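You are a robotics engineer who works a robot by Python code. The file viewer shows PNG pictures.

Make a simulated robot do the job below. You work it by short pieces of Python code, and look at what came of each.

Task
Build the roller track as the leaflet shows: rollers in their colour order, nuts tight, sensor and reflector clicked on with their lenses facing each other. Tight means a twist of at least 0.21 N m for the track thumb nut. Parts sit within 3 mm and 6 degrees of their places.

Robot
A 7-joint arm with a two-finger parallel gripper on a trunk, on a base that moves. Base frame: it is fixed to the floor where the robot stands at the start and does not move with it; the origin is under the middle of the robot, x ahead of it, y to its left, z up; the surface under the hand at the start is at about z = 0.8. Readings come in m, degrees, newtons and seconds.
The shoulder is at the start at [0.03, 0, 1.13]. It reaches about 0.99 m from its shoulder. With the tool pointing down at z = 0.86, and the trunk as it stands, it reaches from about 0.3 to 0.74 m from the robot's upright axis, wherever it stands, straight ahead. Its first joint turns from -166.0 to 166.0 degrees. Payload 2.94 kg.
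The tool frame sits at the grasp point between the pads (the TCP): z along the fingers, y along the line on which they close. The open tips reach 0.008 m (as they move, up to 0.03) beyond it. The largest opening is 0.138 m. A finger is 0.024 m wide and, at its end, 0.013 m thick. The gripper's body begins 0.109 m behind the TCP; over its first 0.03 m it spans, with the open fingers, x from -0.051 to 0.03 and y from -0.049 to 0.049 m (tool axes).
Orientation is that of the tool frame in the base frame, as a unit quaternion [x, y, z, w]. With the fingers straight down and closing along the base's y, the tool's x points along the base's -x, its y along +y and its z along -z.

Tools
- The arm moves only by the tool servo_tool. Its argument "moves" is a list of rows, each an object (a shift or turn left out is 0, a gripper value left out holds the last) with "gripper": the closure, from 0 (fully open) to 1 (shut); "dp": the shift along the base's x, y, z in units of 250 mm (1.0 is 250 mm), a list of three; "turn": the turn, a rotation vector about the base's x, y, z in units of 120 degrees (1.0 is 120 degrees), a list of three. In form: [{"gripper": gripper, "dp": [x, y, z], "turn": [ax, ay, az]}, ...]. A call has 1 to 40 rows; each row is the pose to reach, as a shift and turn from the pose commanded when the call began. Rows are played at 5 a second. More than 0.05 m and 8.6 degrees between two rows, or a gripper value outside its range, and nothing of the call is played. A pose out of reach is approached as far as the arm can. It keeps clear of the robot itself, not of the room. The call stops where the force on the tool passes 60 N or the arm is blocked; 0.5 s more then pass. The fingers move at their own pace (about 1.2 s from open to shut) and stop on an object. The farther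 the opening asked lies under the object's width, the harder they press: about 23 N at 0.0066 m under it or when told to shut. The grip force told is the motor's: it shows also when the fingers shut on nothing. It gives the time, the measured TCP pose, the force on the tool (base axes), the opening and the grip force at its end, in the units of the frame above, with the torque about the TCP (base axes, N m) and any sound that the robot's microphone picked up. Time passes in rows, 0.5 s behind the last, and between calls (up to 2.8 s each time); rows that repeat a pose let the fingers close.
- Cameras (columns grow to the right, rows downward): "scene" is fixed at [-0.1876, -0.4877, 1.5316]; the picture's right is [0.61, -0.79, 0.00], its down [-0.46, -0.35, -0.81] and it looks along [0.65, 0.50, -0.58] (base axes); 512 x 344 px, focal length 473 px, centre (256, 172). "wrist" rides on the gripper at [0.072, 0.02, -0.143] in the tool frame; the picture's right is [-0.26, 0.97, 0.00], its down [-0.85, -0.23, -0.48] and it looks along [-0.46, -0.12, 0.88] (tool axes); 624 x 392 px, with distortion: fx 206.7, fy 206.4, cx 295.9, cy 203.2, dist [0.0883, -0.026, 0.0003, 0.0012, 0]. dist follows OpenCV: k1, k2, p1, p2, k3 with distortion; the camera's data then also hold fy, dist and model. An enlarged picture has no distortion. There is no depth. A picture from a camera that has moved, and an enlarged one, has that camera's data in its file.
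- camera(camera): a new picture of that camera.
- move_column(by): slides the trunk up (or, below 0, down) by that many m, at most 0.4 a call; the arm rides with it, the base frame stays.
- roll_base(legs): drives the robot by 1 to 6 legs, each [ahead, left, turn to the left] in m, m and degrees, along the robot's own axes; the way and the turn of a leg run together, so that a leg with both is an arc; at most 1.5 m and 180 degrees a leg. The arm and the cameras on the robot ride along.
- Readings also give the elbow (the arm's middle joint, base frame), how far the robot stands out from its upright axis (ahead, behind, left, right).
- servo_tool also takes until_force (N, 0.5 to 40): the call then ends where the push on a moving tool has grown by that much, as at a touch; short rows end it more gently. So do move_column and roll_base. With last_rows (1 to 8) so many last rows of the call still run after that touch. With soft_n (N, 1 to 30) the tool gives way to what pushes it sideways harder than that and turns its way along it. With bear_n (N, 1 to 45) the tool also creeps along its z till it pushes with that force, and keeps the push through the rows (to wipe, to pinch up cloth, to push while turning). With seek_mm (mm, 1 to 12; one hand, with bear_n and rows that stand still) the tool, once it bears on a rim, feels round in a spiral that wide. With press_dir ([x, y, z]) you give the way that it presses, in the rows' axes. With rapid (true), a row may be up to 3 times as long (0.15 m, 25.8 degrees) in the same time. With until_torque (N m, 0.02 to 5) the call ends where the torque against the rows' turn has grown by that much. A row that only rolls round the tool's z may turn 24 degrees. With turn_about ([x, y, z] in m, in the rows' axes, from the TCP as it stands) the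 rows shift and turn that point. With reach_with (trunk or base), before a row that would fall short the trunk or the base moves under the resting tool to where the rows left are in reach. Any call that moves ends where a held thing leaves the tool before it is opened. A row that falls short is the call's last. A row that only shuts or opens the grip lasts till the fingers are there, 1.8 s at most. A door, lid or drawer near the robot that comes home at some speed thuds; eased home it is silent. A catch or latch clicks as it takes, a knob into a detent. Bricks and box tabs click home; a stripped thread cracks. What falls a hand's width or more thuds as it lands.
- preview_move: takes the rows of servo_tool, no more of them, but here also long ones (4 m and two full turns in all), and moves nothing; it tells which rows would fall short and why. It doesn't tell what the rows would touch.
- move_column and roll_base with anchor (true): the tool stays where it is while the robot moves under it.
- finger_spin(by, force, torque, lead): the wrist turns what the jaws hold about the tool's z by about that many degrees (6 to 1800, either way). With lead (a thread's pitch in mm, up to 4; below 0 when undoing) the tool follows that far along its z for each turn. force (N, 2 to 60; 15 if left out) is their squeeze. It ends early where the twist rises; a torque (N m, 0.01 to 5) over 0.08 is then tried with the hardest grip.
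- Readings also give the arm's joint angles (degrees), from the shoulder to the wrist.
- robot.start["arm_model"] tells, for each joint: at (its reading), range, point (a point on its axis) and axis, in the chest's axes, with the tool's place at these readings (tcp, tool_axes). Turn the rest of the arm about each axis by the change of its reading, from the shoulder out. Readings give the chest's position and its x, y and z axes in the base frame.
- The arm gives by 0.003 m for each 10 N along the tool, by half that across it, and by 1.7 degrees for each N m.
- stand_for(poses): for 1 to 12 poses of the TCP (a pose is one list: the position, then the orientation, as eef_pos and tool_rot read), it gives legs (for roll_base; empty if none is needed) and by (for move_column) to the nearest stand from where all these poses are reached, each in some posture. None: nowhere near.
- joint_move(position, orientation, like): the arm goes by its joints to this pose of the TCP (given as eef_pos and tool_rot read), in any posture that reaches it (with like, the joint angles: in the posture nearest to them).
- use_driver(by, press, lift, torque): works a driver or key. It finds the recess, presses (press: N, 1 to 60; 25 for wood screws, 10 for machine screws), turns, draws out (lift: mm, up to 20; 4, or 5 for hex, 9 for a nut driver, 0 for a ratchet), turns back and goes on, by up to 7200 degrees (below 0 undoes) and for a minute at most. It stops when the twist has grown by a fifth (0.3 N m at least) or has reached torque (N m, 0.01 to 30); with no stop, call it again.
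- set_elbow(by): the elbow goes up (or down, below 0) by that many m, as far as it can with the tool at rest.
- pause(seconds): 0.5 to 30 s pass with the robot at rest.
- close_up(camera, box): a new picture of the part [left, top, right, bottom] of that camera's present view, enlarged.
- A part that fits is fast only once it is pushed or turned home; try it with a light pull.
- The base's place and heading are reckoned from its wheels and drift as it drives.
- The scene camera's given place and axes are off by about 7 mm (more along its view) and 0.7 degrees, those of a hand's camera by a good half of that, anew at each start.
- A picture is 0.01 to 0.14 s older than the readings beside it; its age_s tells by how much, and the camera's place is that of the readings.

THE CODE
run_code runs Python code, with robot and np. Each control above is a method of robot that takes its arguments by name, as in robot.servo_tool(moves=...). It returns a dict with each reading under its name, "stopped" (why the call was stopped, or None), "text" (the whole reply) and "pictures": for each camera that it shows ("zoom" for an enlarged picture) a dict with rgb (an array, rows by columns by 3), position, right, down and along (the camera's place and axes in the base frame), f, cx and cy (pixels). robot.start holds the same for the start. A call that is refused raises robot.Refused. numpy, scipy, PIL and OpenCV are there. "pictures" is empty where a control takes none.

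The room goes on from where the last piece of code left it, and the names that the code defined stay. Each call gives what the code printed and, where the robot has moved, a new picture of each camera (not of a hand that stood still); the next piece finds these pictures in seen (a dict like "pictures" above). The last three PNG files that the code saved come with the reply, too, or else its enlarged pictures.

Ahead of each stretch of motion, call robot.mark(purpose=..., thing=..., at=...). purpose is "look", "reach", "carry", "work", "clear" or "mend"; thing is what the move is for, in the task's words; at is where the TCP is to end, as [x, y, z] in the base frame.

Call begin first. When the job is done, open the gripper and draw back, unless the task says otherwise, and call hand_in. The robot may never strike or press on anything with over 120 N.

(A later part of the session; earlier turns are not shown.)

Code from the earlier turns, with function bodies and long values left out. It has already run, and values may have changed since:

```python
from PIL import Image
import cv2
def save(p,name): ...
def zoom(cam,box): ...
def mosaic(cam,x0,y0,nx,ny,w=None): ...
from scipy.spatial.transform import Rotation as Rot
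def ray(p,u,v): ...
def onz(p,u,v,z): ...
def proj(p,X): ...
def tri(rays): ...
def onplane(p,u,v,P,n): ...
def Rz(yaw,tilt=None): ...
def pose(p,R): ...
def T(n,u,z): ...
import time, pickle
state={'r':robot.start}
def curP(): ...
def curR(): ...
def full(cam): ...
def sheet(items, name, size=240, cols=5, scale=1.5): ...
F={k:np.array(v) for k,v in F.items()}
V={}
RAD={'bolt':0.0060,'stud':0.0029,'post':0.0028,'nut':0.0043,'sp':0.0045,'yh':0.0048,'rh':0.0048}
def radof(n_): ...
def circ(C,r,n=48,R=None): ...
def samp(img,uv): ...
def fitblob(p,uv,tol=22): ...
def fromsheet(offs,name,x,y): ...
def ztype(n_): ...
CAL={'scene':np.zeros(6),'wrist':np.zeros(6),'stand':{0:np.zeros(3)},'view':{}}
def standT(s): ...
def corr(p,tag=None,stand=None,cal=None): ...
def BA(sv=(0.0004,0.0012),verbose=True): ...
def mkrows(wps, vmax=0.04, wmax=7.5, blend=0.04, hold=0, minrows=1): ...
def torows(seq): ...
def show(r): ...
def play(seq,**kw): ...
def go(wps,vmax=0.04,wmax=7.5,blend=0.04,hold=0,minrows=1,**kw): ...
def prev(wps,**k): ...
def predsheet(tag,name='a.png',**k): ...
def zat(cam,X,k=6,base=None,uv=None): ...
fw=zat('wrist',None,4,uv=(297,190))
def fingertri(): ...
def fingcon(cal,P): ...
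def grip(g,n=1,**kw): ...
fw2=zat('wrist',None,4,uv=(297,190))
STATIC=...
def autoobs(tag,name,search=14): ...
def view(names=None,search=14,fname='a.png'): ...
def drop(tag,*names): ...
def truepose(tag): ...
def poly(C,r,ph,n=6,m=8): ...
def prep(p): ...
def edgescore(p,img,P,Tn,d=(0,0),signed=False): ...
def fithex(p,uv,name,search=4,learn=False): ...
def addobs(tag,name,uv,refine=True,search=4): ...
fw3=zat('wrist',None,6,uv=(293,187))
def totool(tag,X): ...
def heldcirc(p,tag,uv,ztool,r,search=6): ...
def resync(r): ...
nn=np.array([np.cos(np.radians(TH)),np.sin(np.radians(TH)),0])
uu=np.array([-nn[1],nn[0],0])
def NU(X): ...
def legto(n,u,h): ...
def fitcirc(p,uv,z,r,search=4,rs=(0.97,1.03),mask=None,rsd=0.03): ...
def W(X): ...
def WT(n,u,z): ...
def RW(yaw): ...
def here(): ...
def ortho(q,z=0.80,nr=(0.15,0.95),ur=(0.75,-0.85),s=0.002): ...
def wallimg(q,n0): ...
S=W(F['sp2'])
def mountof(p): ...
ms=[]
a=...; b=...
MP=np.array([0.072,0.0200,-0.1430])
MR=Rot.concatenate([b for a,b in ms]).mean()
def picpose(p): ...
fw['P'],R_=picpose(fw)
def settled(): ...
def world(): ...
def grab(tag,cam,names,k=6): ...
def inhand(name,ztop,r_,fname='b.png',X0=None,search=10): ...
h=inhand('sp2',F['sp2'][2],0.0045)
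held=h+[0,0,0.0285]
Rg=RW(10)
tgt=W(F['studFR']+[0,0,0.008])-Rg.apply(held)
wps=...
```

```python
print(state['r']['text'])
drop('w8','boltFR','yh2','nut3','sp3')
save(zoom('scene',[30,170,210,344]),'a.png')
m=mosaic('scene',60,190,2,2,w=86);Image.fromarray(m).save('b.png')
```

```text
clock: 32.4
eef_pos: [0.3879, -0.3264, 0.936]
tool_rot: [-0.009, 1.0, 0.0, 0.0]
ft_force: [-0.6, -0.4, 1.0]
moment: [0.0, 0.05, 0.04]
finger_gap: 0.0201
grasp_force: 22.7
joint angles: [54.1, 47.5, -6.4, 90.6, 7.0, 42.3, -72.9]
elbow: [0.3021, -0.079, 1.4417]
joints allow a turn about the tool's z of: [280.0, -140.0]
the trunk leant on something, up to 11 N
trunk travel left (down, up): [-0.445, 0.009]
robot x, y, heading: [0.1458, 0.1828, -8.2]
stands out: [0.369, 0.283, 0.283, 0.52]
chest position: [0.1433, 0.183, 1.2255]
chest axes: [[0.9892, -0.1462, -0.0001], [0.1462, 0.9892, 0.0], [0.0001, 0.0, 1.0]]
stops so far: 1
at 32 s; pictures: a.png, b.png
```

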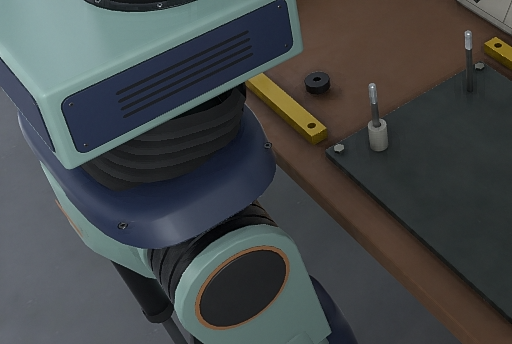

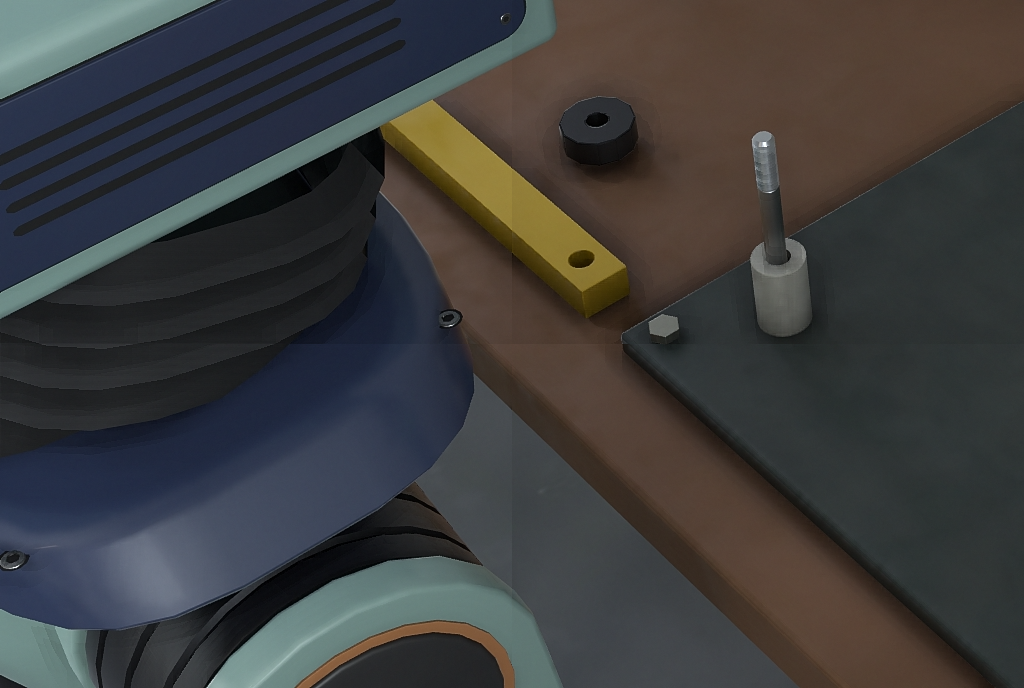

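```python
def more(tag,names,search=10,fname='a.png'):
    b=full('wrist');it=[]
    for n_ in names:
        p=zat('wrist',F[n_],6,b)
        if p is None: print('not in view',n_);continue
        V[tag][n_]=p;i=autoobs(tag,n_,search)
        if i: it.append(i)
    if it: sheet(it,fname,size=160,cols=7,scale=1.5)
more('w8',['yh1','boltFL','studNR'])
P=BA(verbose=False)
def align(tag,target,held):
    Pt,Rt=truepose(tag);d=np.array(target)-(Pt+Rt.apply(held))
    print('target - held (mm, n u z)',NU(d)*1e3,'view corr',CAL['view'][tag][3:]*1e3,np.degrees(CAL['view'][tag][:3]),'settled-cmd',(V[tag]['_full']['P']-state['cmdP'])*1e3)
    return standT(state['stand'])[0].inv().apply(d)
d=align('w8',F['studFR'],held)
# check in the scene camera
Pt,Rt=truepose('w8');ps_=corr(zat('scene',F['studFR'],6))
pw_=corr(zat('wrist',F['studFR'],6),'w8')
ov=np.vstack([circ(Pt+Rt.apply(h),0.0045,20),circ(Pt+Rt.apply(h),0.010,30),circ(Pt+Rt.apply(held),0.010,30),circ(F['studFR']-[0,0,0.021],0.004,16)])
sheet([('s',ps_,F['studFR'],ov),('w',pw_,F['studFR'],ov)],'b.png',size=300,scale=2.5)
```

```text
not in view boltFL
not in view studNR
target - held (mm, n u z) [ 1.2052 -0.4821 -6.0765] view corr [0.0042 0.7984 0.3912] [ 0.0602 -0.0757  0.0224] settled-cmd [-1.3029 -2.0031 -2.5322]
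at 32 s; pictures: a.png, b.png
```

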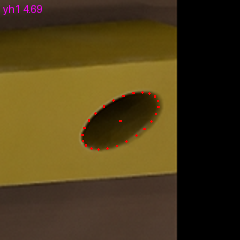

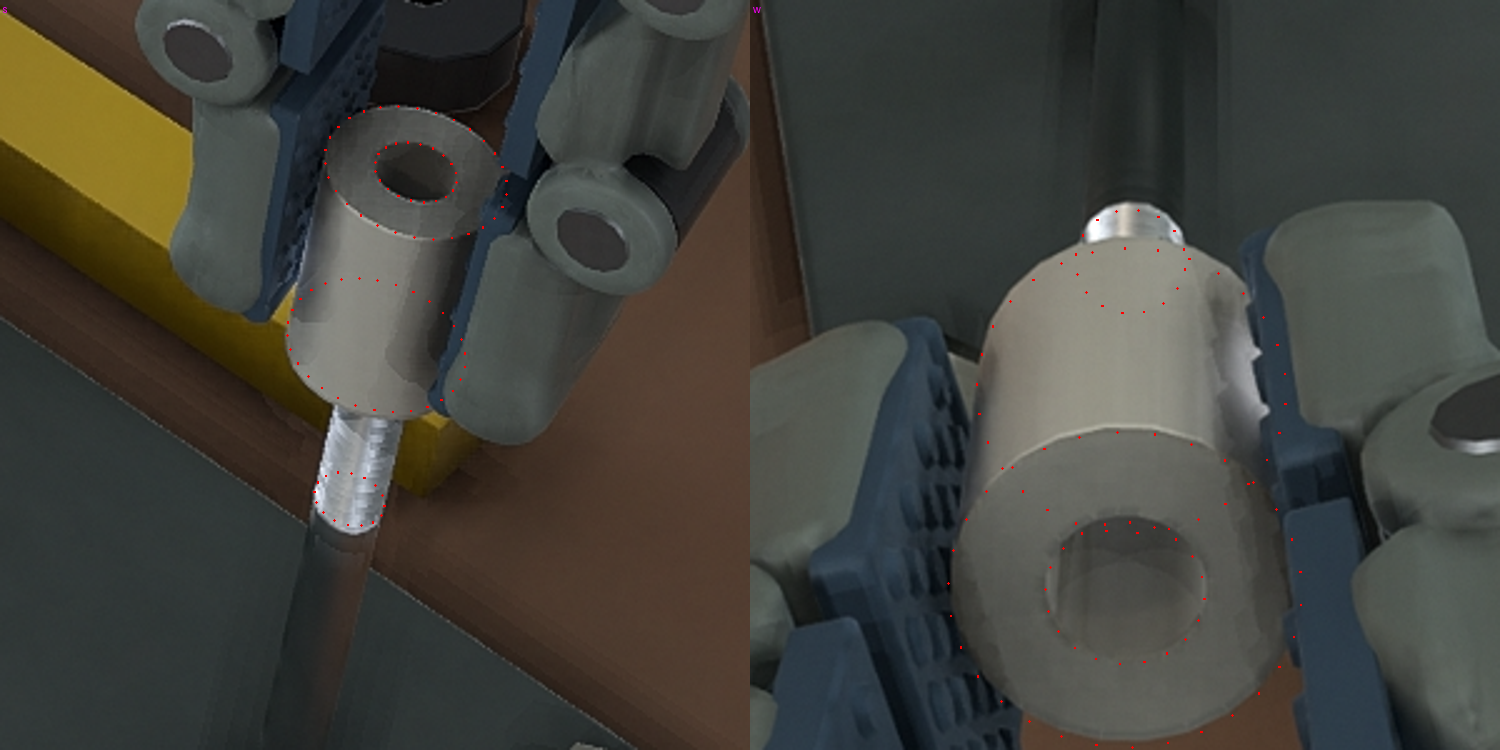

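```python
p0=state['cmdP']+1.2e-3*nn-0.2e-3*uu
zend=0.809+held[2]+0.002
r=go([(p0+[0,0,-0.003],None,None),([p0[0],p0[1],zend-0.003],None,None)],vmax=0.008,blend=0.002,until_force=8)
print(here());save(zat('scene',F['studFR']-[0,0,0.05],6),'a.png')
```

```text
t 36.8 P [ 0.389  -0.3256  0.8464] err mm [-0.4 -1.4  3.7] deg [ 0.    0.   -0.09] F [-0.3, 1.5, 7.1] M [0.06, 0.0, -0.01] gap 0.0201 gf 22.5 J [55.0, 58.1, -4.9, 87.9, 7.4, 34.3, -73.1] stopped None
    joints allow a turn about the tool's z of: [280.0, -140.0] | the trunk leant on something, up to 17 N | stops so far: 1
[ 0.4323 -0.2627  0.8464]
at 37 s; pictures: scene, wrist, a.png
```

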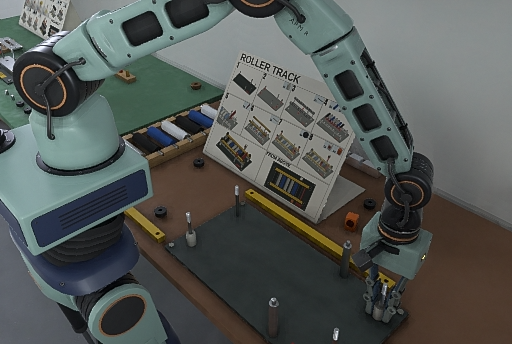

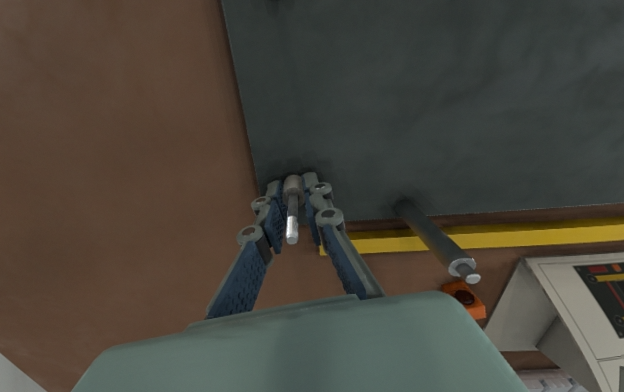

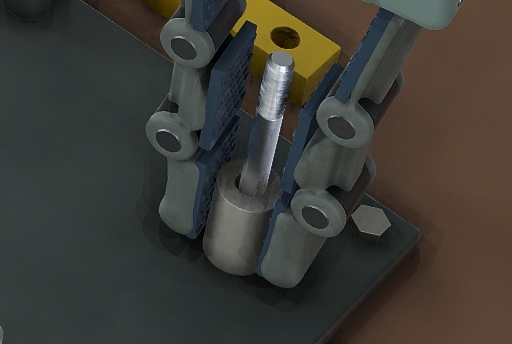

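```python
robot.mark(purpose='clear',thing='spacer 2',at=list(curP()+[0,0,0.11]))
p0=state['cmdP'].copy()
r=play([(p0+[0,0,0.002],state['cmdR'],0.75)]*2+mkrows([(p0+[0,0,0.004],None,0.75),(p0+[0,0,0.115],None,0.72)],vmax=0.035)[1:])
robot.mark(purpose='mend',thing='trunk leaning on the table edge',at=list(curP()-0.01*nn))
r=robot.roll_base(legs=[[-0.010,0,0]]);resync(r)
```

```text
t 38.8 P [ 0.3896 -0.3259  0.9581] err mm [ 0.2 -1.7  0.4] deg [-0.12  0.11  0.03] F [0.1, 0.5, -0.1] M [-0.02, -0.01, -0.03] gap 0.0388 gf 0.0 J [54.1, 45.2, -5.9, 90.8, 5.8, 44.3, -72.0] stopped None
    joints allow a turn about the tool's z of: [280.0, -140.0] | the trunk leant on something, up to 16 N | stops so far: 1
t 39.5 P [ 0.3778 -0.3235  0.9576] err mm [0. 0. 0.] deg [0. 0. 0.] F [-1.0, -0.7, -0.5] M [-0.01, -0.05, 0.0] gap 0.0388 gf 0.1 J [54.1, 45.2, -5.9, 90.7, 5.8, 44.3, -72.1] stopped None
    the trunk leant on something, up to 11 N | stops so far: 1
   base [0.1317, 0.1861, -8.5] chest [0.1331, 0.1848, 1.2267] trunk [-0.447, 0.007]
at 39 s; pictures: scene, wrist
```

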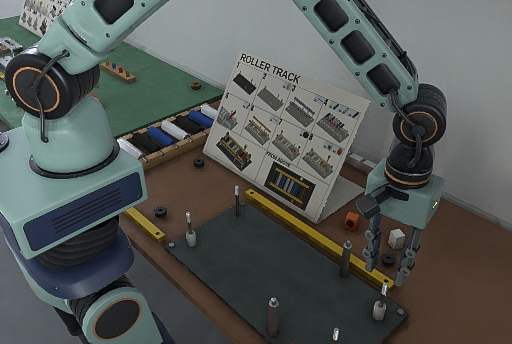

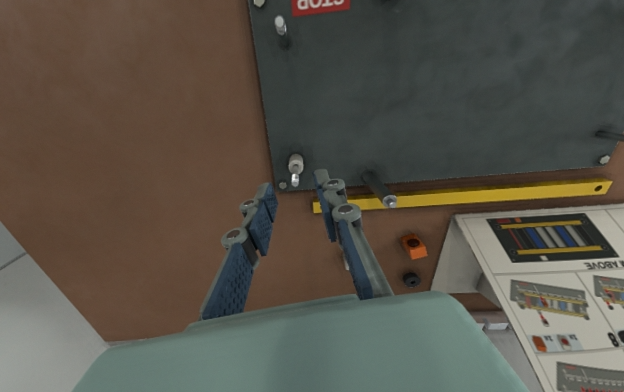

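```python
def newstand():
    s=max(CAL['stand'])+1;CAL['stand'][s]=CAL['stand'][state['stand']].copy();state['stand']=s
newstand()
tag=view(['boltFR','boltFL','studFR','studNR','postF','yh1','nut4'],search=25)
P=BA()
print(NU(standT(2)[0].apply([0.1331,0.1848,0])+standT(2)[1]))
S=W(F['sp3'])
wps=[(WT(0.60,-0.19,0.975),RW(35),0.72),([S[0],S[1],0.93],RW(65),0.72),([S[0],S[1],0.839],RW(65),0.75)]
prev(wps,blend=0.06)
```

```text
w9 ['boltFR 6.00', 'boltFL 6.00', 'studFR 2.95', 'studNR 2.96', 'postF 2.98', 'yh1 4.68', 'nut4 4.25']
rms px 0.34 worst [(('w0', 'studFL'), np.float64(1.6)), (('w0', 'postF'), np.float64(1.1)), (('s0', 'studFL'), np.float64(0.7)), (('w9', 'postF'), np.float64(0.6))]
scene [ 0.2273 -0.2865 -0.029 ] [ 0.1504  7.307  -2.713 ]
wrist [ 0.1301 -0.2174 -0.3395] [ 1.9418 -1.2476 -7.9149] sd [0.0483 0.0474 0.0591] [0.2203 0.5864 0.9261]
stand 1 [-2.6434 -2.2393 -0.222 ]
stand 2 [-4.0762 -2.8138 -0.0714]
w2 [-0.0079 -0.0487 -0.0153] [ 0.2997 -0.0554  0.1079]
w3 [-0.022   0.0405 -0.0416] [-0.309  -0.0882  0.177 ]
w4 [0.0024 0.0307 0.0161] [-0.5667 -0.037  -0.2753]
w5 [-0.0203 -0.0557 -0.0085] [ 0.217  -0.2321 -0.0679]
w6 [-0.0166  0.0263  0.0159] [-0.189  -0.2121 -0.1144]
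w7 [-0.0667 -0.0211  0.0017] [ 0.1389 -0.4309 -0.1101]
w8 [ 0.0322 -0.0616  0.0333] [0.0429 0.8445 0.4332]
w9 [ 0.0997 -0.0141  0.0002] [-0.0064 -0.0045 -0.1948]
[0.0989 0.2005 0.    ]
14 rows: every row is in reach
at 39 s; pictures: scene, wrist, a.png
```

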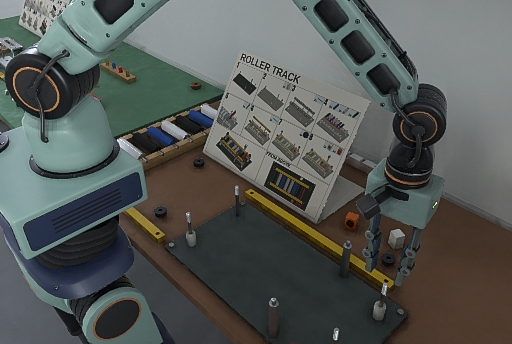

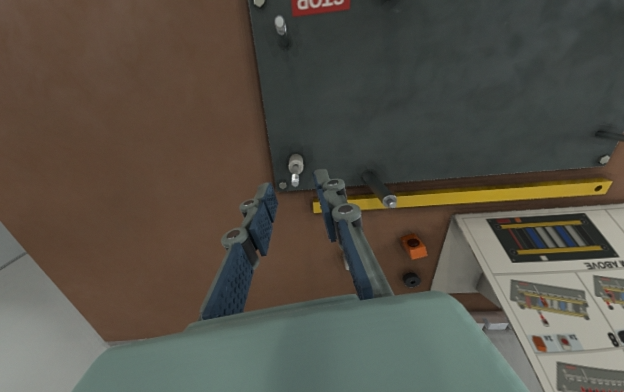

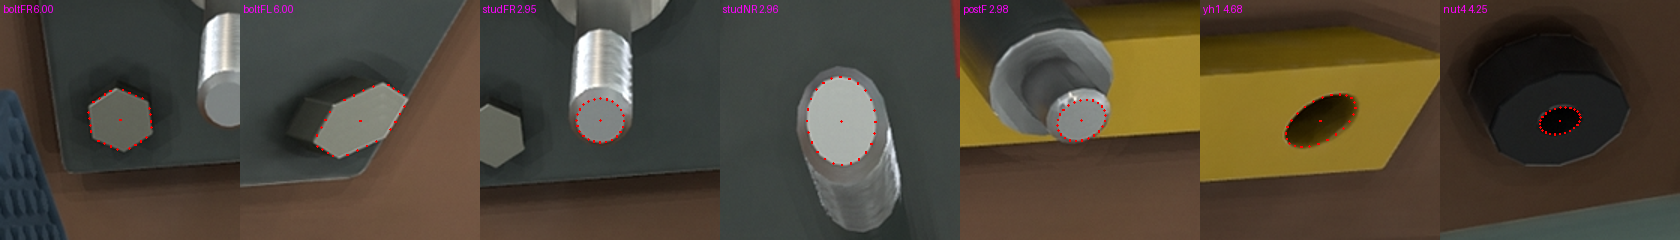

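```python
state['cmdR']=curR()
robot.mark(purpose='reach',thing='spacer 3',at=[S[0],S[1],0.839])
wps=[(WT(0.60,-0.19,0.975),RW(35),0.72),([S[0],S[1],0.94],RW(65),0.72),([S[0],S[1],0.839],RW(65),0.74)]
r=go(wps,blend=0.045)
r=grip(1.0)
h=inhand('sp3',F['sp3'][2],0.0045);print((state['sP']-state['cmdP'])*1e3)
```

```text
t 42.6 P [ 0.7262 -0.2379  0.8388] err mm [ 1.   0.6 -0.2] deg [-0.1  -0.05  0.07] F [-0.3, 0.0, 0.1] M [-0.03, -0.02, 0.0] gap 0.0366 gf 0.0 J [29.3, 89.8, 6.4, 19.6, -6.7, 70.7, -91.4] stopped None
    joints allow a turn about the tool's z of: [270.0, -80.0] | the trunk leant on something, up to 26 N | stops so far: 1
t 43.4 P [ 0.7261 -0.2377  0.8392] err mm [0.9 0.8 0.2] deg [-0.09 -0.31 -0.03] F [0.1, 0.4, -0.3] M [-0.01, -0.03, 0.01] gap 0.0198 gf 22.7 J [29.3, 89.5, 6.4, 20.2, -6.6, 70.2, -91.4] stopped None
    mean force: [0.08, 0.15, 0.0] | joints allow a turn about the tool's z of: [270.0, -80.0] | the trunk leant on something, up to 26 N | stops so far: 1
by pose [ 1.4588  0.9383 10.7698]
seen [ 1.0544 -0.0412 10.7764] 0.0045179504456554385
[1.524  0.6762 0.8068]
at 43 s; pictures: scene, wrist, b.png
```

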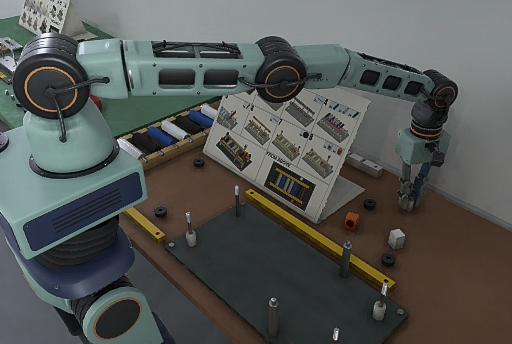

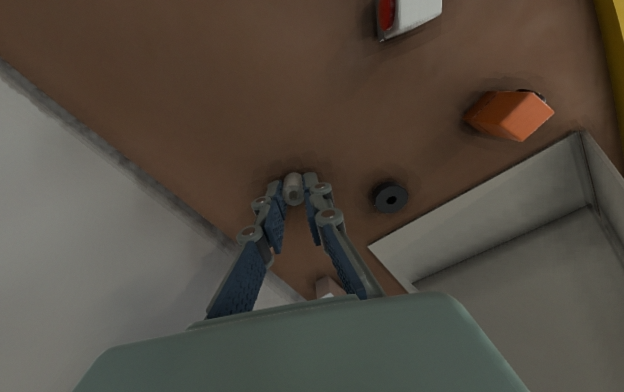

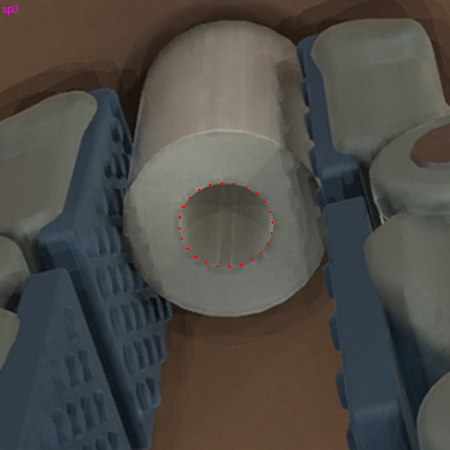

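```python
print(state['r']['text'])
print({k:v for k,v in state['r'].items() if k not in('pictures','text')})
m=mosaic('scene',0,172,3,3,w=85.4);Image.fromarray(m).save('a.png')
a=V['w5']['_full'];b=V['w6']['_full']
Image.fromarray(np.vstack([cv2.resize(a['rgb'][0:200,340:624],None,fx=4,fy=4,interpolation=cv2.INTER_CUBIC),cv2.resize(b['rgb'][0:200,340:624],None,fx=4,fy=4,interpolation=cv2.INTER_CUBIC)])).save('b.png')
```

```text
clock: 43.4
eef_pos: [0.7261, -0.2377, 0.8392]
tool_rot: [-0.469, 0.883, -0.002, 0.002]
ft_force: [0.1, 0.4, -0.3]
mean force: [0.08, 0.15, 0.0]
moment: [-0.01, -0.03, 0.01]
finger_gap: 0.0198
grasp_force: 22.7
joint angles: [29.3, 89.5, 6.4, 20.2, -6.6, 70.2, -91.4]
elbow: [0.4516, -0.037, 1.1946]
joints allow a turn about the tool's z of: [270.0, -80.0]
the trunk leant on something, up to 26 N
trunk travel left (down, up): [-0.447, 0.007]
robot x, y, heading: [0.133, 0.1887, -8.5]
stands out: [0.703, 0.283, 0.283, 0.411]
chest position: [0.1327, 0.185, 1.2268]
chest axes: [[0.9893, -0.1461, 0.002], [0.1461, 0.9893, 0.0001], [-0.002, 0.0002, 1.0]]
stops so far: 1
{'stopped': None, 'clock': 43.4, 'eef_pos': [0.7261, -0.2377, 0.8392], 'tool_rot': [-0.469, 0.883, -0.002, 0.002], 'ft_force': [0.1, 0.4, -0.3], 'mean force': [0.08, 0.15, 0.0], 'moment': [-0.01, -0.03, 0.01], 'finger_gap': 0.0198, 'grasp_force': 22.7, 'joint angles': [29.3, 89.5, 6.4, 20.2, -6.6, 70.2, -91.4], 'elbow': [0.4516, -0.037, 1.1946], "joints allow a turn about the tool's z of": [270.0, -80.0], 'the trunk leant on something, up to 26 N': '', 'trunk travel left (down, up)': [-0.447, 0.007], 'robot x, y, heading': [0.133, 0.1887, -8.5], 'stands out': [0.703, 0.283, 0.283, 0.411], 'chest position': [0.1327, 0.185, 1.2268], 'chest axes': [[0.9893, -0.1461, 0.002], [0.1461, 0.9893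, 0.0001], [-0.002, 0.0002, 1.0]], 'stops so far': 1}
Traceback (most recent call last):
  File "code37", line 4, in <module>
    m=mosaic('scene',0,172,3,3,w=85.4);Image.fromarray(m).save('a.png')
  File "code2", line 11, in mosaic
    p=robot.close_up(camera=cam,box=[x0+i*w,y0+j*h,x0+(i+1)*w,y0+(j+1)*h])['pictures']['zoom']
      ~~~~~~~~~~~~~~^^^^^^^^^^^^^^^^^^^^^^^^^^^^^^^^^^^^^^^^^^^^^^^^^^^^^^
Refused: 344.134375 is not a number from 0 to 344
at 43 s; pictures: 239_zoom.png, 240_zoom.png, 241_zoom.png
```

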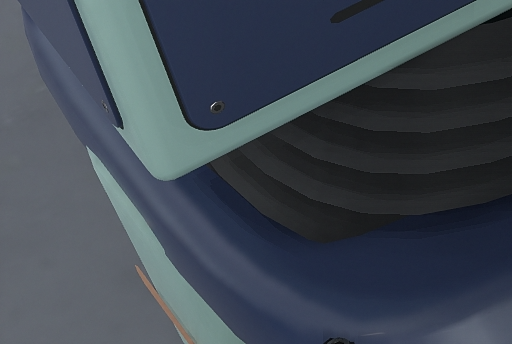

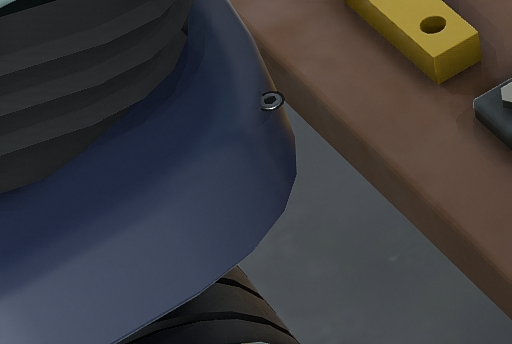

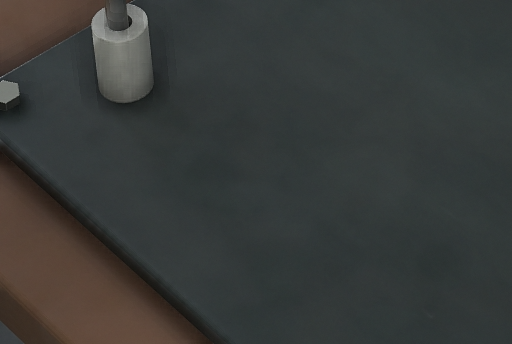

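```python
m=mosaic('scene',0,170,3,3,w=85.4);Image.fromarray(m).save('a.png')
a=V['w5']['_full'];b=V['w6']['_full']
Image.fromarray(np.vstack([cv2.resize(a['rgb'][0:200,340:624],None,fx=4,fy=4,interpolation=cv2.INTER_CUBIC),cv2.resize(b['rgb'][0:200,340:624],None,fx=4,fy=4,interpolation=cv2.INTER_CUBIC)])).save('b.png')
```

```text
at 43 s; pictures: a.png, b.png
```

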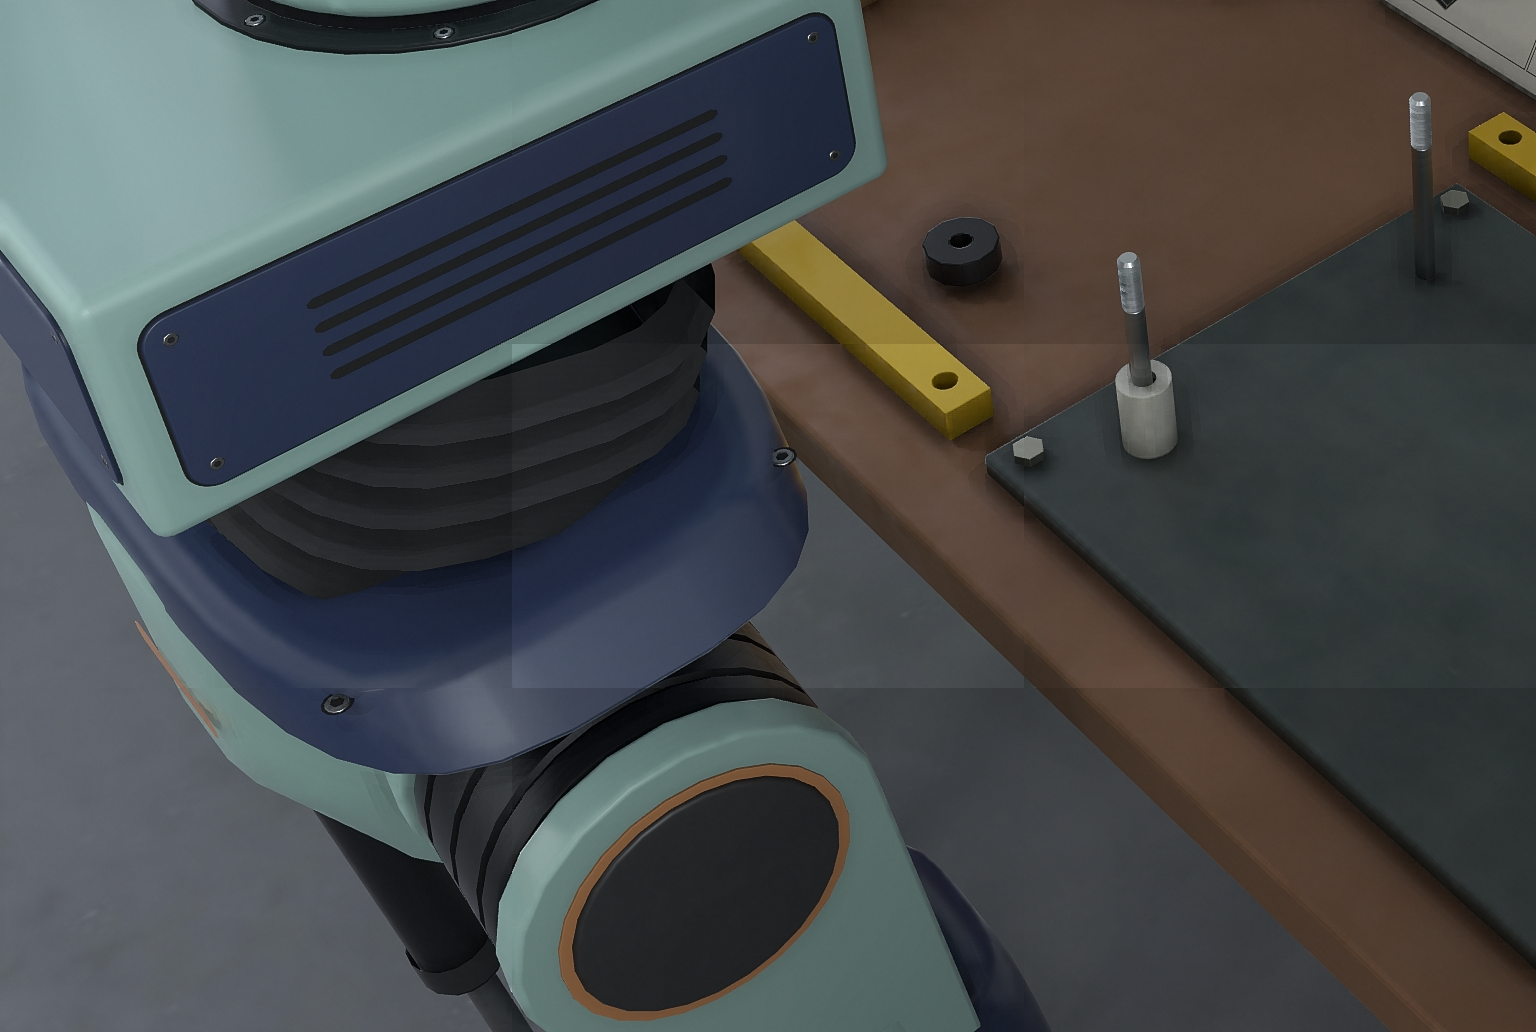

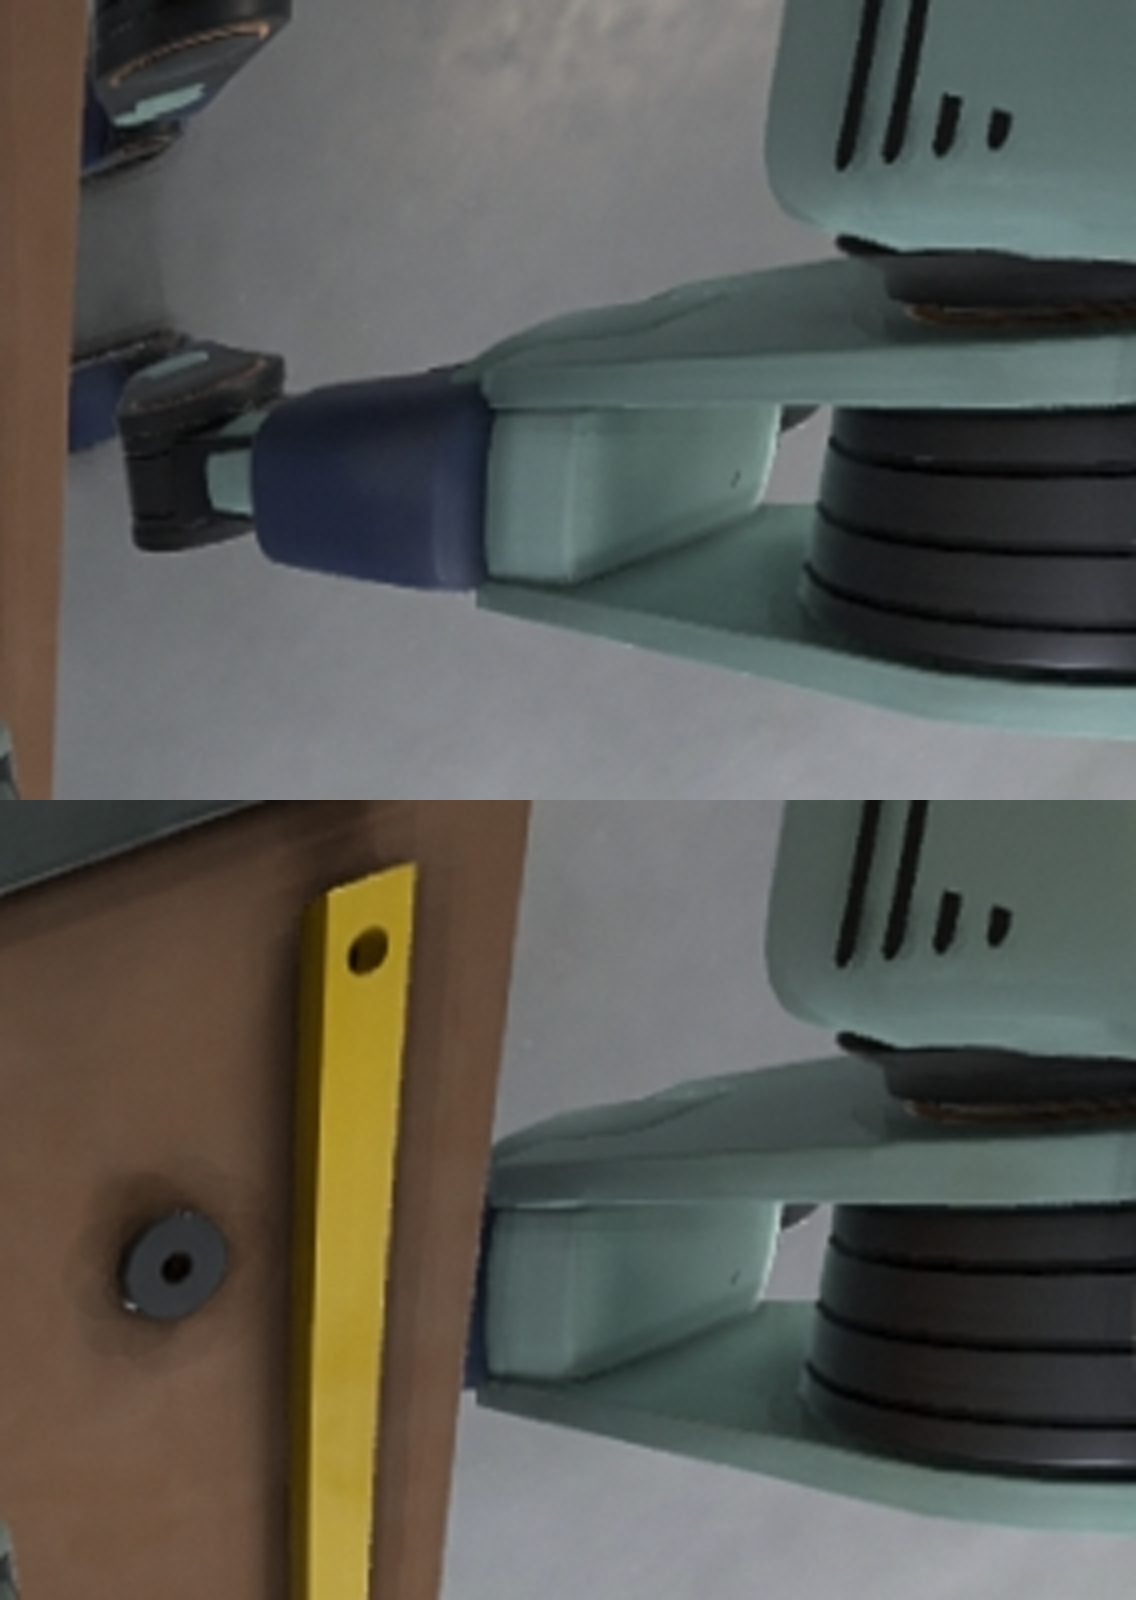

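```python
STATIC.remove('sp3')
robot.mark(purpose='carry',thing='spacer 3',at=list(W(F['studNR'])*[1,1,0]+[0,0,0.85]))
r=go([(state['cmdP']+[0,0,0.075]-0.01*nn,None,None),(WT(0.70,-0.15,0.965),RW(60),None)])
robot.mark(purpose='mend',thing='trunk leaning near the top of its travel',at=list(state['cmdP']))
r=robot.move_column(by=-0.03,anchor=True);resync(r)
r=robot.pause(seconds=0.5);state['r']=r;show(r);print(r['chest axes'])
```

```text
t 45.0 P [ 0.672  -0.2546  0.9665] err mm [0.2 1.  1.5] deg [-0.15  0.05 -0.05] F [-0.6, -1.0, -0.9] M [-0.04, 0.01, -0.02] gap 0.0198 gf 23.0 J [34.4, 64.2, 5.7, 50.7, -5.8, 65.4, -88.9] stopped None
    joints allow a turn about the tool's z of: [280.0, -90.0] | the trunk leant on something, up to 37 N | hardest press of base, trunk or arm so far: 36 N | stops so far: 1
t 46.1 P [ 0.6733 -0.2549  0.9657] err mm [0. 0. 0.] deg [0. 0. 0.] F [-0.4, -0.2, 0.9] M [-0.02, 0.05, -0.01] gap 0.0198 gf 22.8 J [34.1, 62.0, 4.9, 50.2, -4.8, 68.1, -89.3] stopped None
    the trunk leant on something, up to 34 N | hardest press of base, trunk or arm so far: 36 N | stops so far: 1
   base [0.1331, 0.1887, -8.5] chest [0.134, 0.1843, 1.1968] trunk [-0.417, 0.037]
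t 46.6 P [ 0.6728 -0.2546  0.965 ] err mm [-0.5  0.3 -0.7] deg [ 0.05  0.15 -0.  ] F [0.4, -0.2, 0.1] M [0.02, 0.03, 0.0] gap 0.0198 gf 22.9 J [34.1, 62.0, 4.9, 50.2, -4.8, 68.0, -89.3] stopped None
    mean force: [0.21, 0.02, -0.01] | hardest press of base, trunk or arm so far: 36 N | stops so far: 1
[[0.9893, -0.1461, 0.0], [0.1461, 0.9893, 0.0], [0.0, 0.0, 1.0]]
at 47 s; hardest press of base, trunk or arm so far: 36 N; pictures: scene, wrist
```

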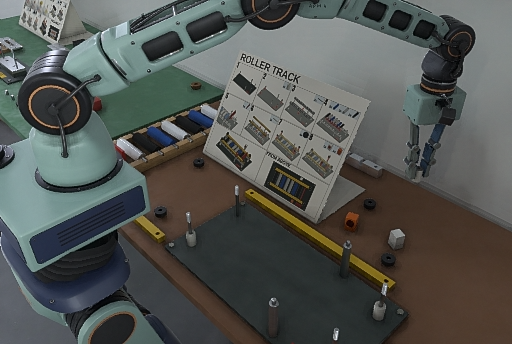

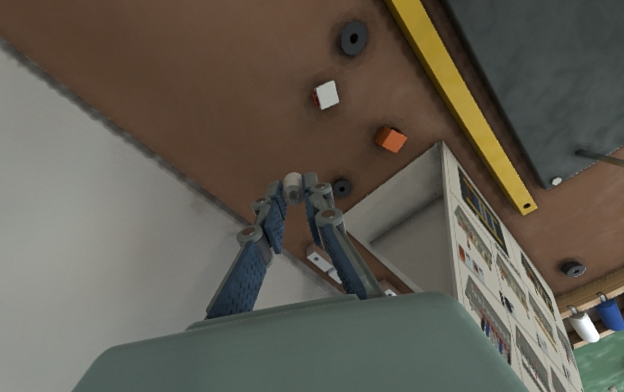

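```python
held=h+[0,0,0.029]
Rg=RW(5);tgt=W(F['studNR']+[0,0,0.008])-Rg.apply(held)
robot.mark(purpose='carry',thing='spacer 3',at=list(tgt+[0,0,-0.094]))
r=go([(WT(0.45,-0.24,0.985),RW(25),None),(tgt+[0,0,0.03],Rg,None),(tgt,Rg,None)],blend=0.05)
tag=view(['boltFR','boltNR','studFR','postF','postN','yh1','nut3','boltFL'],search=12)
```

```text
t 49.9 P [ 0.2564 -0.3037  0.9404] err mm [-0.8  0.3 -2.6] deg [0.01 0.23 0.24] F [0.2, 0.1, 0.5] M [0.0, 0.03, -0.01] gap 0.0198 gf 23.3 J [64.8, 37.6, -7.3, 103.4, 6.8, 39.4, -80.4] stopped None
    joints allow a turn about the tool's z of: [290.0, -140.0] | hardest press of base, trunk or arm so far: 36 N | stops so far: 1
w10 ['boltFR 6.00', 'boltNR 6.00', 'studFR 2.95', 'postF 2.99', 'postN 2.98', 'yh1 4.71', 'nut3 4.21', 'boltFL 6.00']
at 50 s; hardest press of base, trunk or arm so far: 36 N; pictures: scene, wrist, a.png
```

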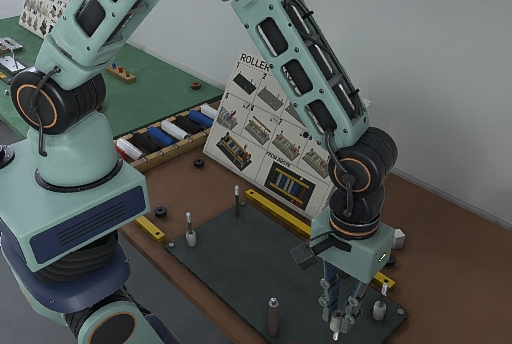

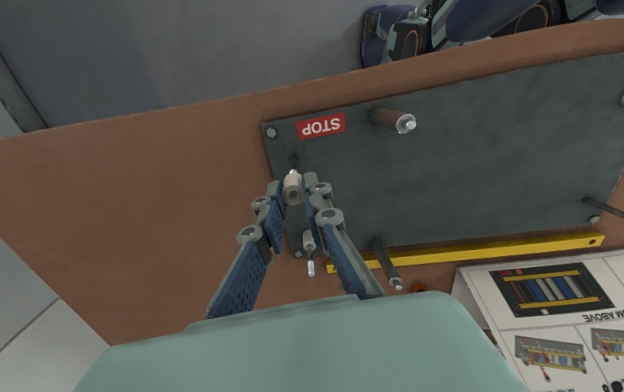

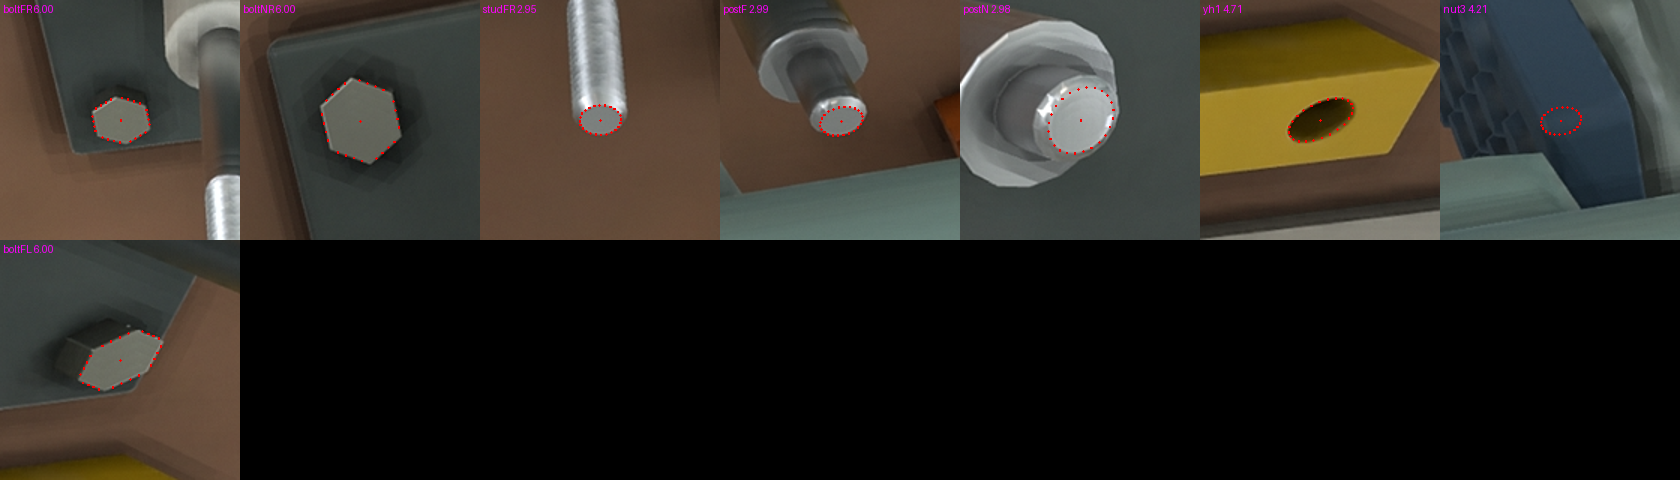

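```python
drop('w10','nut3')
t0=time.time();P=BA(sv=(0.0006,0.0012));print(time.time()-t0)
d=align('w10',F['studNR'],held)
assert np.linalg.norm(d[:2])<0.004
p0=state['cmdP']+[d[0],d[1],0]
zend=0.810+held[2]-0.001
r=go([(p0+[0,0,-0.002],None,None),([p0[0],p0[1],zend],None,None)],vmax=0.008,blend=0.002,until_force=6)
print(here())
```

```text
rms px 0.31 worst [(('w0', 'studFL'), np.float64(1.6)), (('w0', 'postF'), np.float64(0.9)), (('w9', 'postF'), np.float64(0.6)), (('s0', 'studFL'), np.float64(0.6))]
scene [ 0.2456 -0.3101 -0.0474] [ 0.5692  7.6303 -2.366 ]
wrist [ 0.091  -0.2108 -0.3623] [ 1.8493 -1.346  -7.9636] sd [0.0455 0.0508 0.0687] [0.2372 0.6267 0.9445]
stand 1 [-2.6148 -2.1749 -0.2093]
stand 2 [-3.659  -2.1807 -0.0668]
w2 [ 0.0007 -0.0304 -0.0191] [ 0.3301 -0.0048  0.0678]
w3 [-0.034   0.0394 -0.0423] [-0.3784 -0.1236  0.0942]
w4 [0.005  0.0219 0.0122] [-0.5991 -0.0378 -0.4494]
w5 [-0.0222 -0.0456 -0.0043] [ 0.2379 -0.3083 -0.1853]
w6 [-0.0168  0.0204  0.0082] [-0.3068 -0.3017 -0.1589]
w7 [-0.0384 -0.0132  0.0033] [ 0.1846 -0.5225 -0.2132]
w8 [ 0.0209 -0.0441  0.0107] [0.1058 0.9904 0.523 ]
w9 [ 0.1131 -0.0054 -0.0026] [-0.186  -0.503  -0.3798]
5.962891101837158
target - held (mm, n u z) [-0.395  -1.0888 -5.3763] view corr [0.1727 0.493  0.8281] [-0.1195 -0.0456  0.0162] settled-cmd [ 0.2071  0.2066 -3.6654]
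t 52.1 P [ 0.2563 -0.3053  0.9132] err mm [0. 0. 0.] deg [0.   0.11 0.24] F [0.2, -0.8, 0.7] M [0.0, -0.05, -0.02] gap 0.0198 gf 23.1 J [65.5, 40.8, -6.7, 103.3, 7.1, 36.3, -80.9] stopped stopped in row 6: the force on the tool changed by as much as was asked; the commanded pose now lies on the row's line, as far along as the tool got
    joints allow a turn about the tool's z of: [300.0, -140.0] | hardest press of base, trunk or arm so far: 36 N | stops so far: 1 | stopped in row 6: the force on the tool changed by as much as was asked; the commanded pose now lies on the row's line, as far along as the tool got
[ 0.2978 -0.2636  0.9132]
at 52 s; hardest press of base, trunk or arm so far: 36 N; pictures: scene, wrist
```

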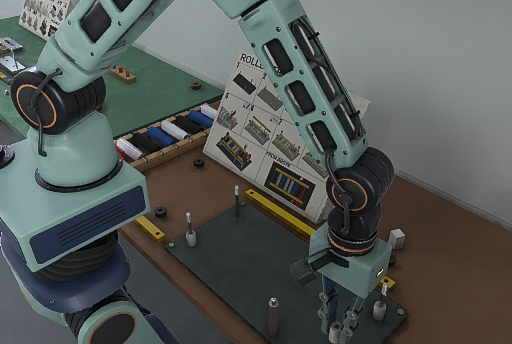

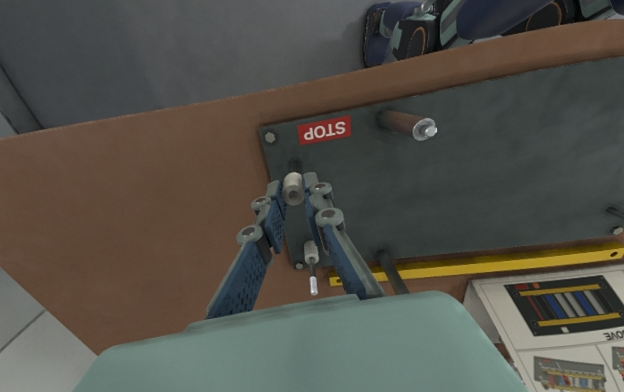

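```python
tag=view(['boltFR','boltNR','studFR','postN','yh1'],search=10)
P=BA(sv=(0.0006,0.0012),verbose=False)
d=align(tag,F['studNR'],held)
Pt,Rt=truepose(tag)
pw_=corr(zat('wrist',F['studNR'],6),tag);ps_=corr(zat('scene',F['studNR'],6))
ov=np.vstack([circ(Pt+Rt.apply(h),0.0045,20),circ(Pt+Rt.apply(held),0.010,30),circ(F['studNR'],0.003,16),circ(F['studNR']*[1,1,0]+[0,0,0.81],0.004,16)])
sheet([('s',ps_,F['studNR'],ov),('w',pw_,F['studNR']-[0,0,0.015],ov)],'b.png',size=340,scale=2.5)
print(NU(F['studNR']),NU(F['studFR']),NU(F['studNL']),NU(F['studFL']))
```

```text
w11 ['boltFR 6.00', 'boltNR 6.00', 'studFR 2.96', 'postN 3.00', 'yh1 4.71']
target - held (mm, n u z) [ 0.6383  0.2332 21.7006] view corr [ 0.1245  0.2368 -0.0965] [ 0.03   -0.0211 -0.0545] settled-cmd [-0.0416  0.2236  0.1499]
[ 0.2974 -0.2629  0.8952] [ 0.4314 -0.2626  0.8952] [0.2966 0.1272 0.8952] [0.4306 0.1275 0.8952]
at 52 s; hardest press of base, trunk or arm so far: 36 N; pictures: a.png, b.png
```

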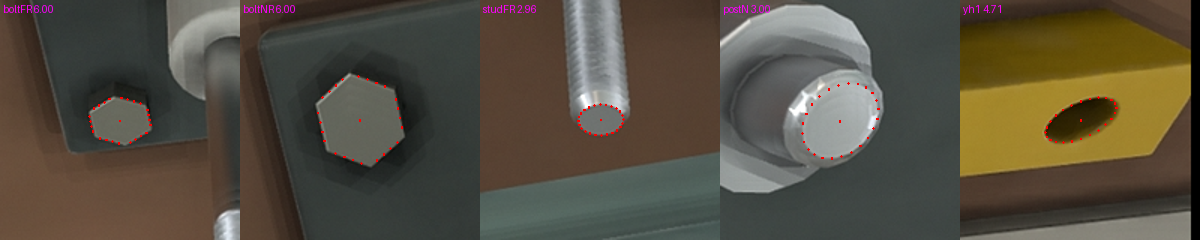

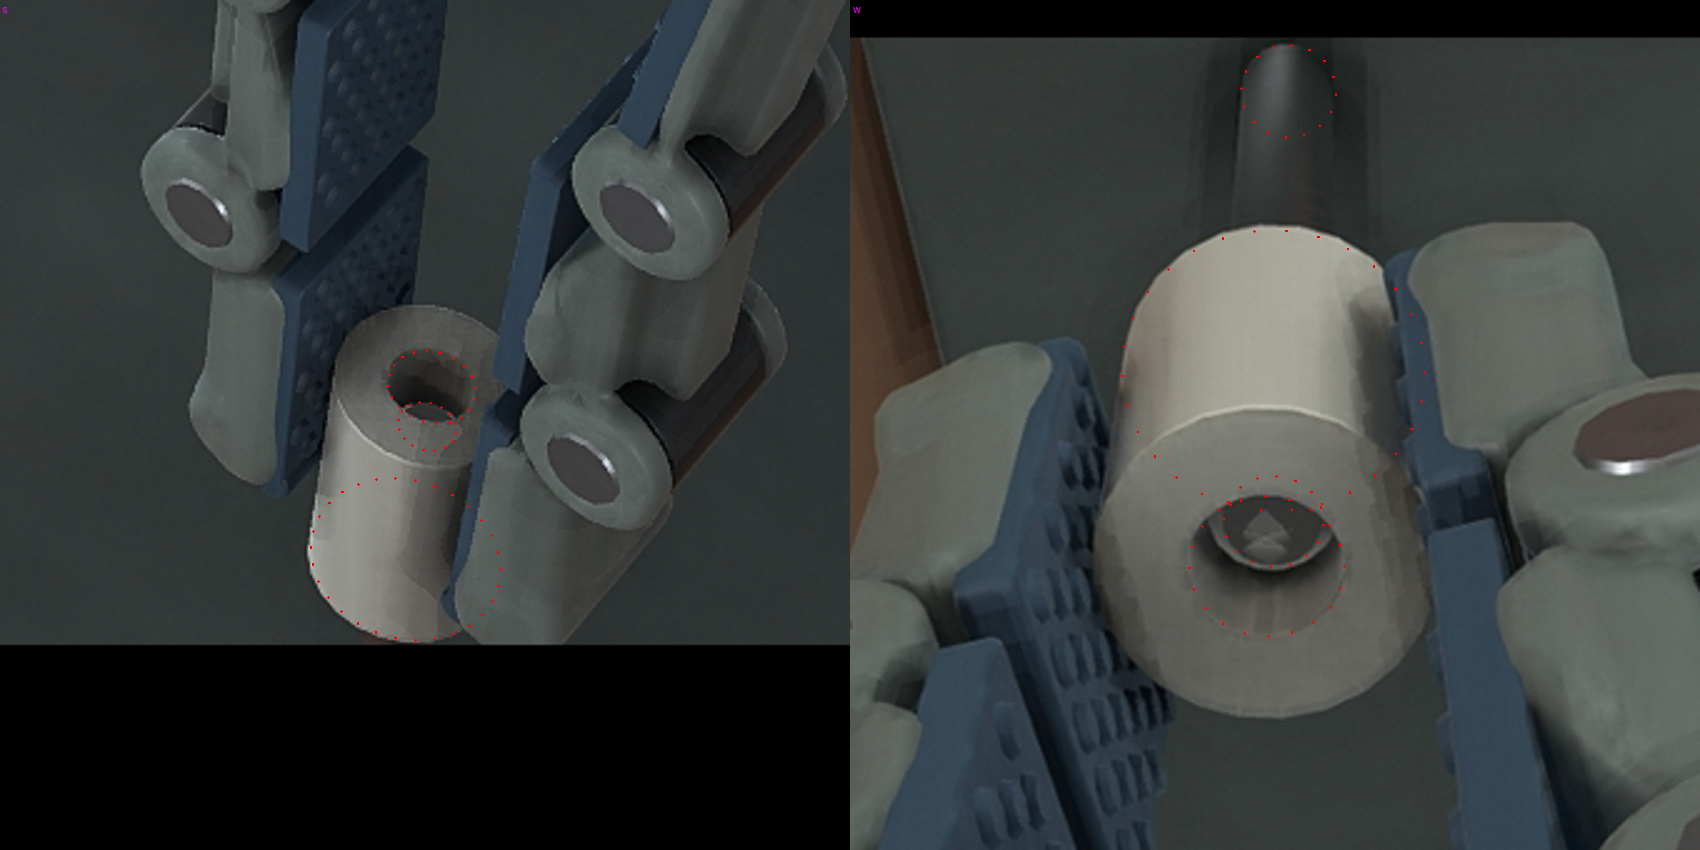

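```python
p0=state['cmdP']+[d[0],d[1],0]
r=go([(p0+[0,0,0.0003],None,None),([p0[0],p0[1],zend],None,None)],vmax=0.008,blend=0.001,until_force=7)
print(here())
```

```text
t 53.2 P [ 0.2564 -0.3051  0.9129] err mm [0. 0. 0.] deg [-0.11  0.12  0.24] F [0.5, 1.1, -0.5] M [0.02, 0.02, -0.02] gap 0.0198 gf 23.5 J [65.5, 40.8, -6.6, 103.4, 7.1, 36.2, -80.9] stopped stopped in row 3: the force on the tool changed by as much as was asked; the commanded pose now lies on the row's line, as far along as the tool got
    joints allow a turn about the tool's z of: [300.0, -140.0] | hardest press of base, trunk or arm so far: 36 N | stops so far: 1 | stopped in row 3: the force on the tool changed by as much as was asked; the commanded pose now lies on the row's line, as far along as the tool got
[ 0.2979 -0.2632  0.9129]
at 53 s; hardest press of base, trunk or arm so far: 36 N; pictures: scene, wrist
```

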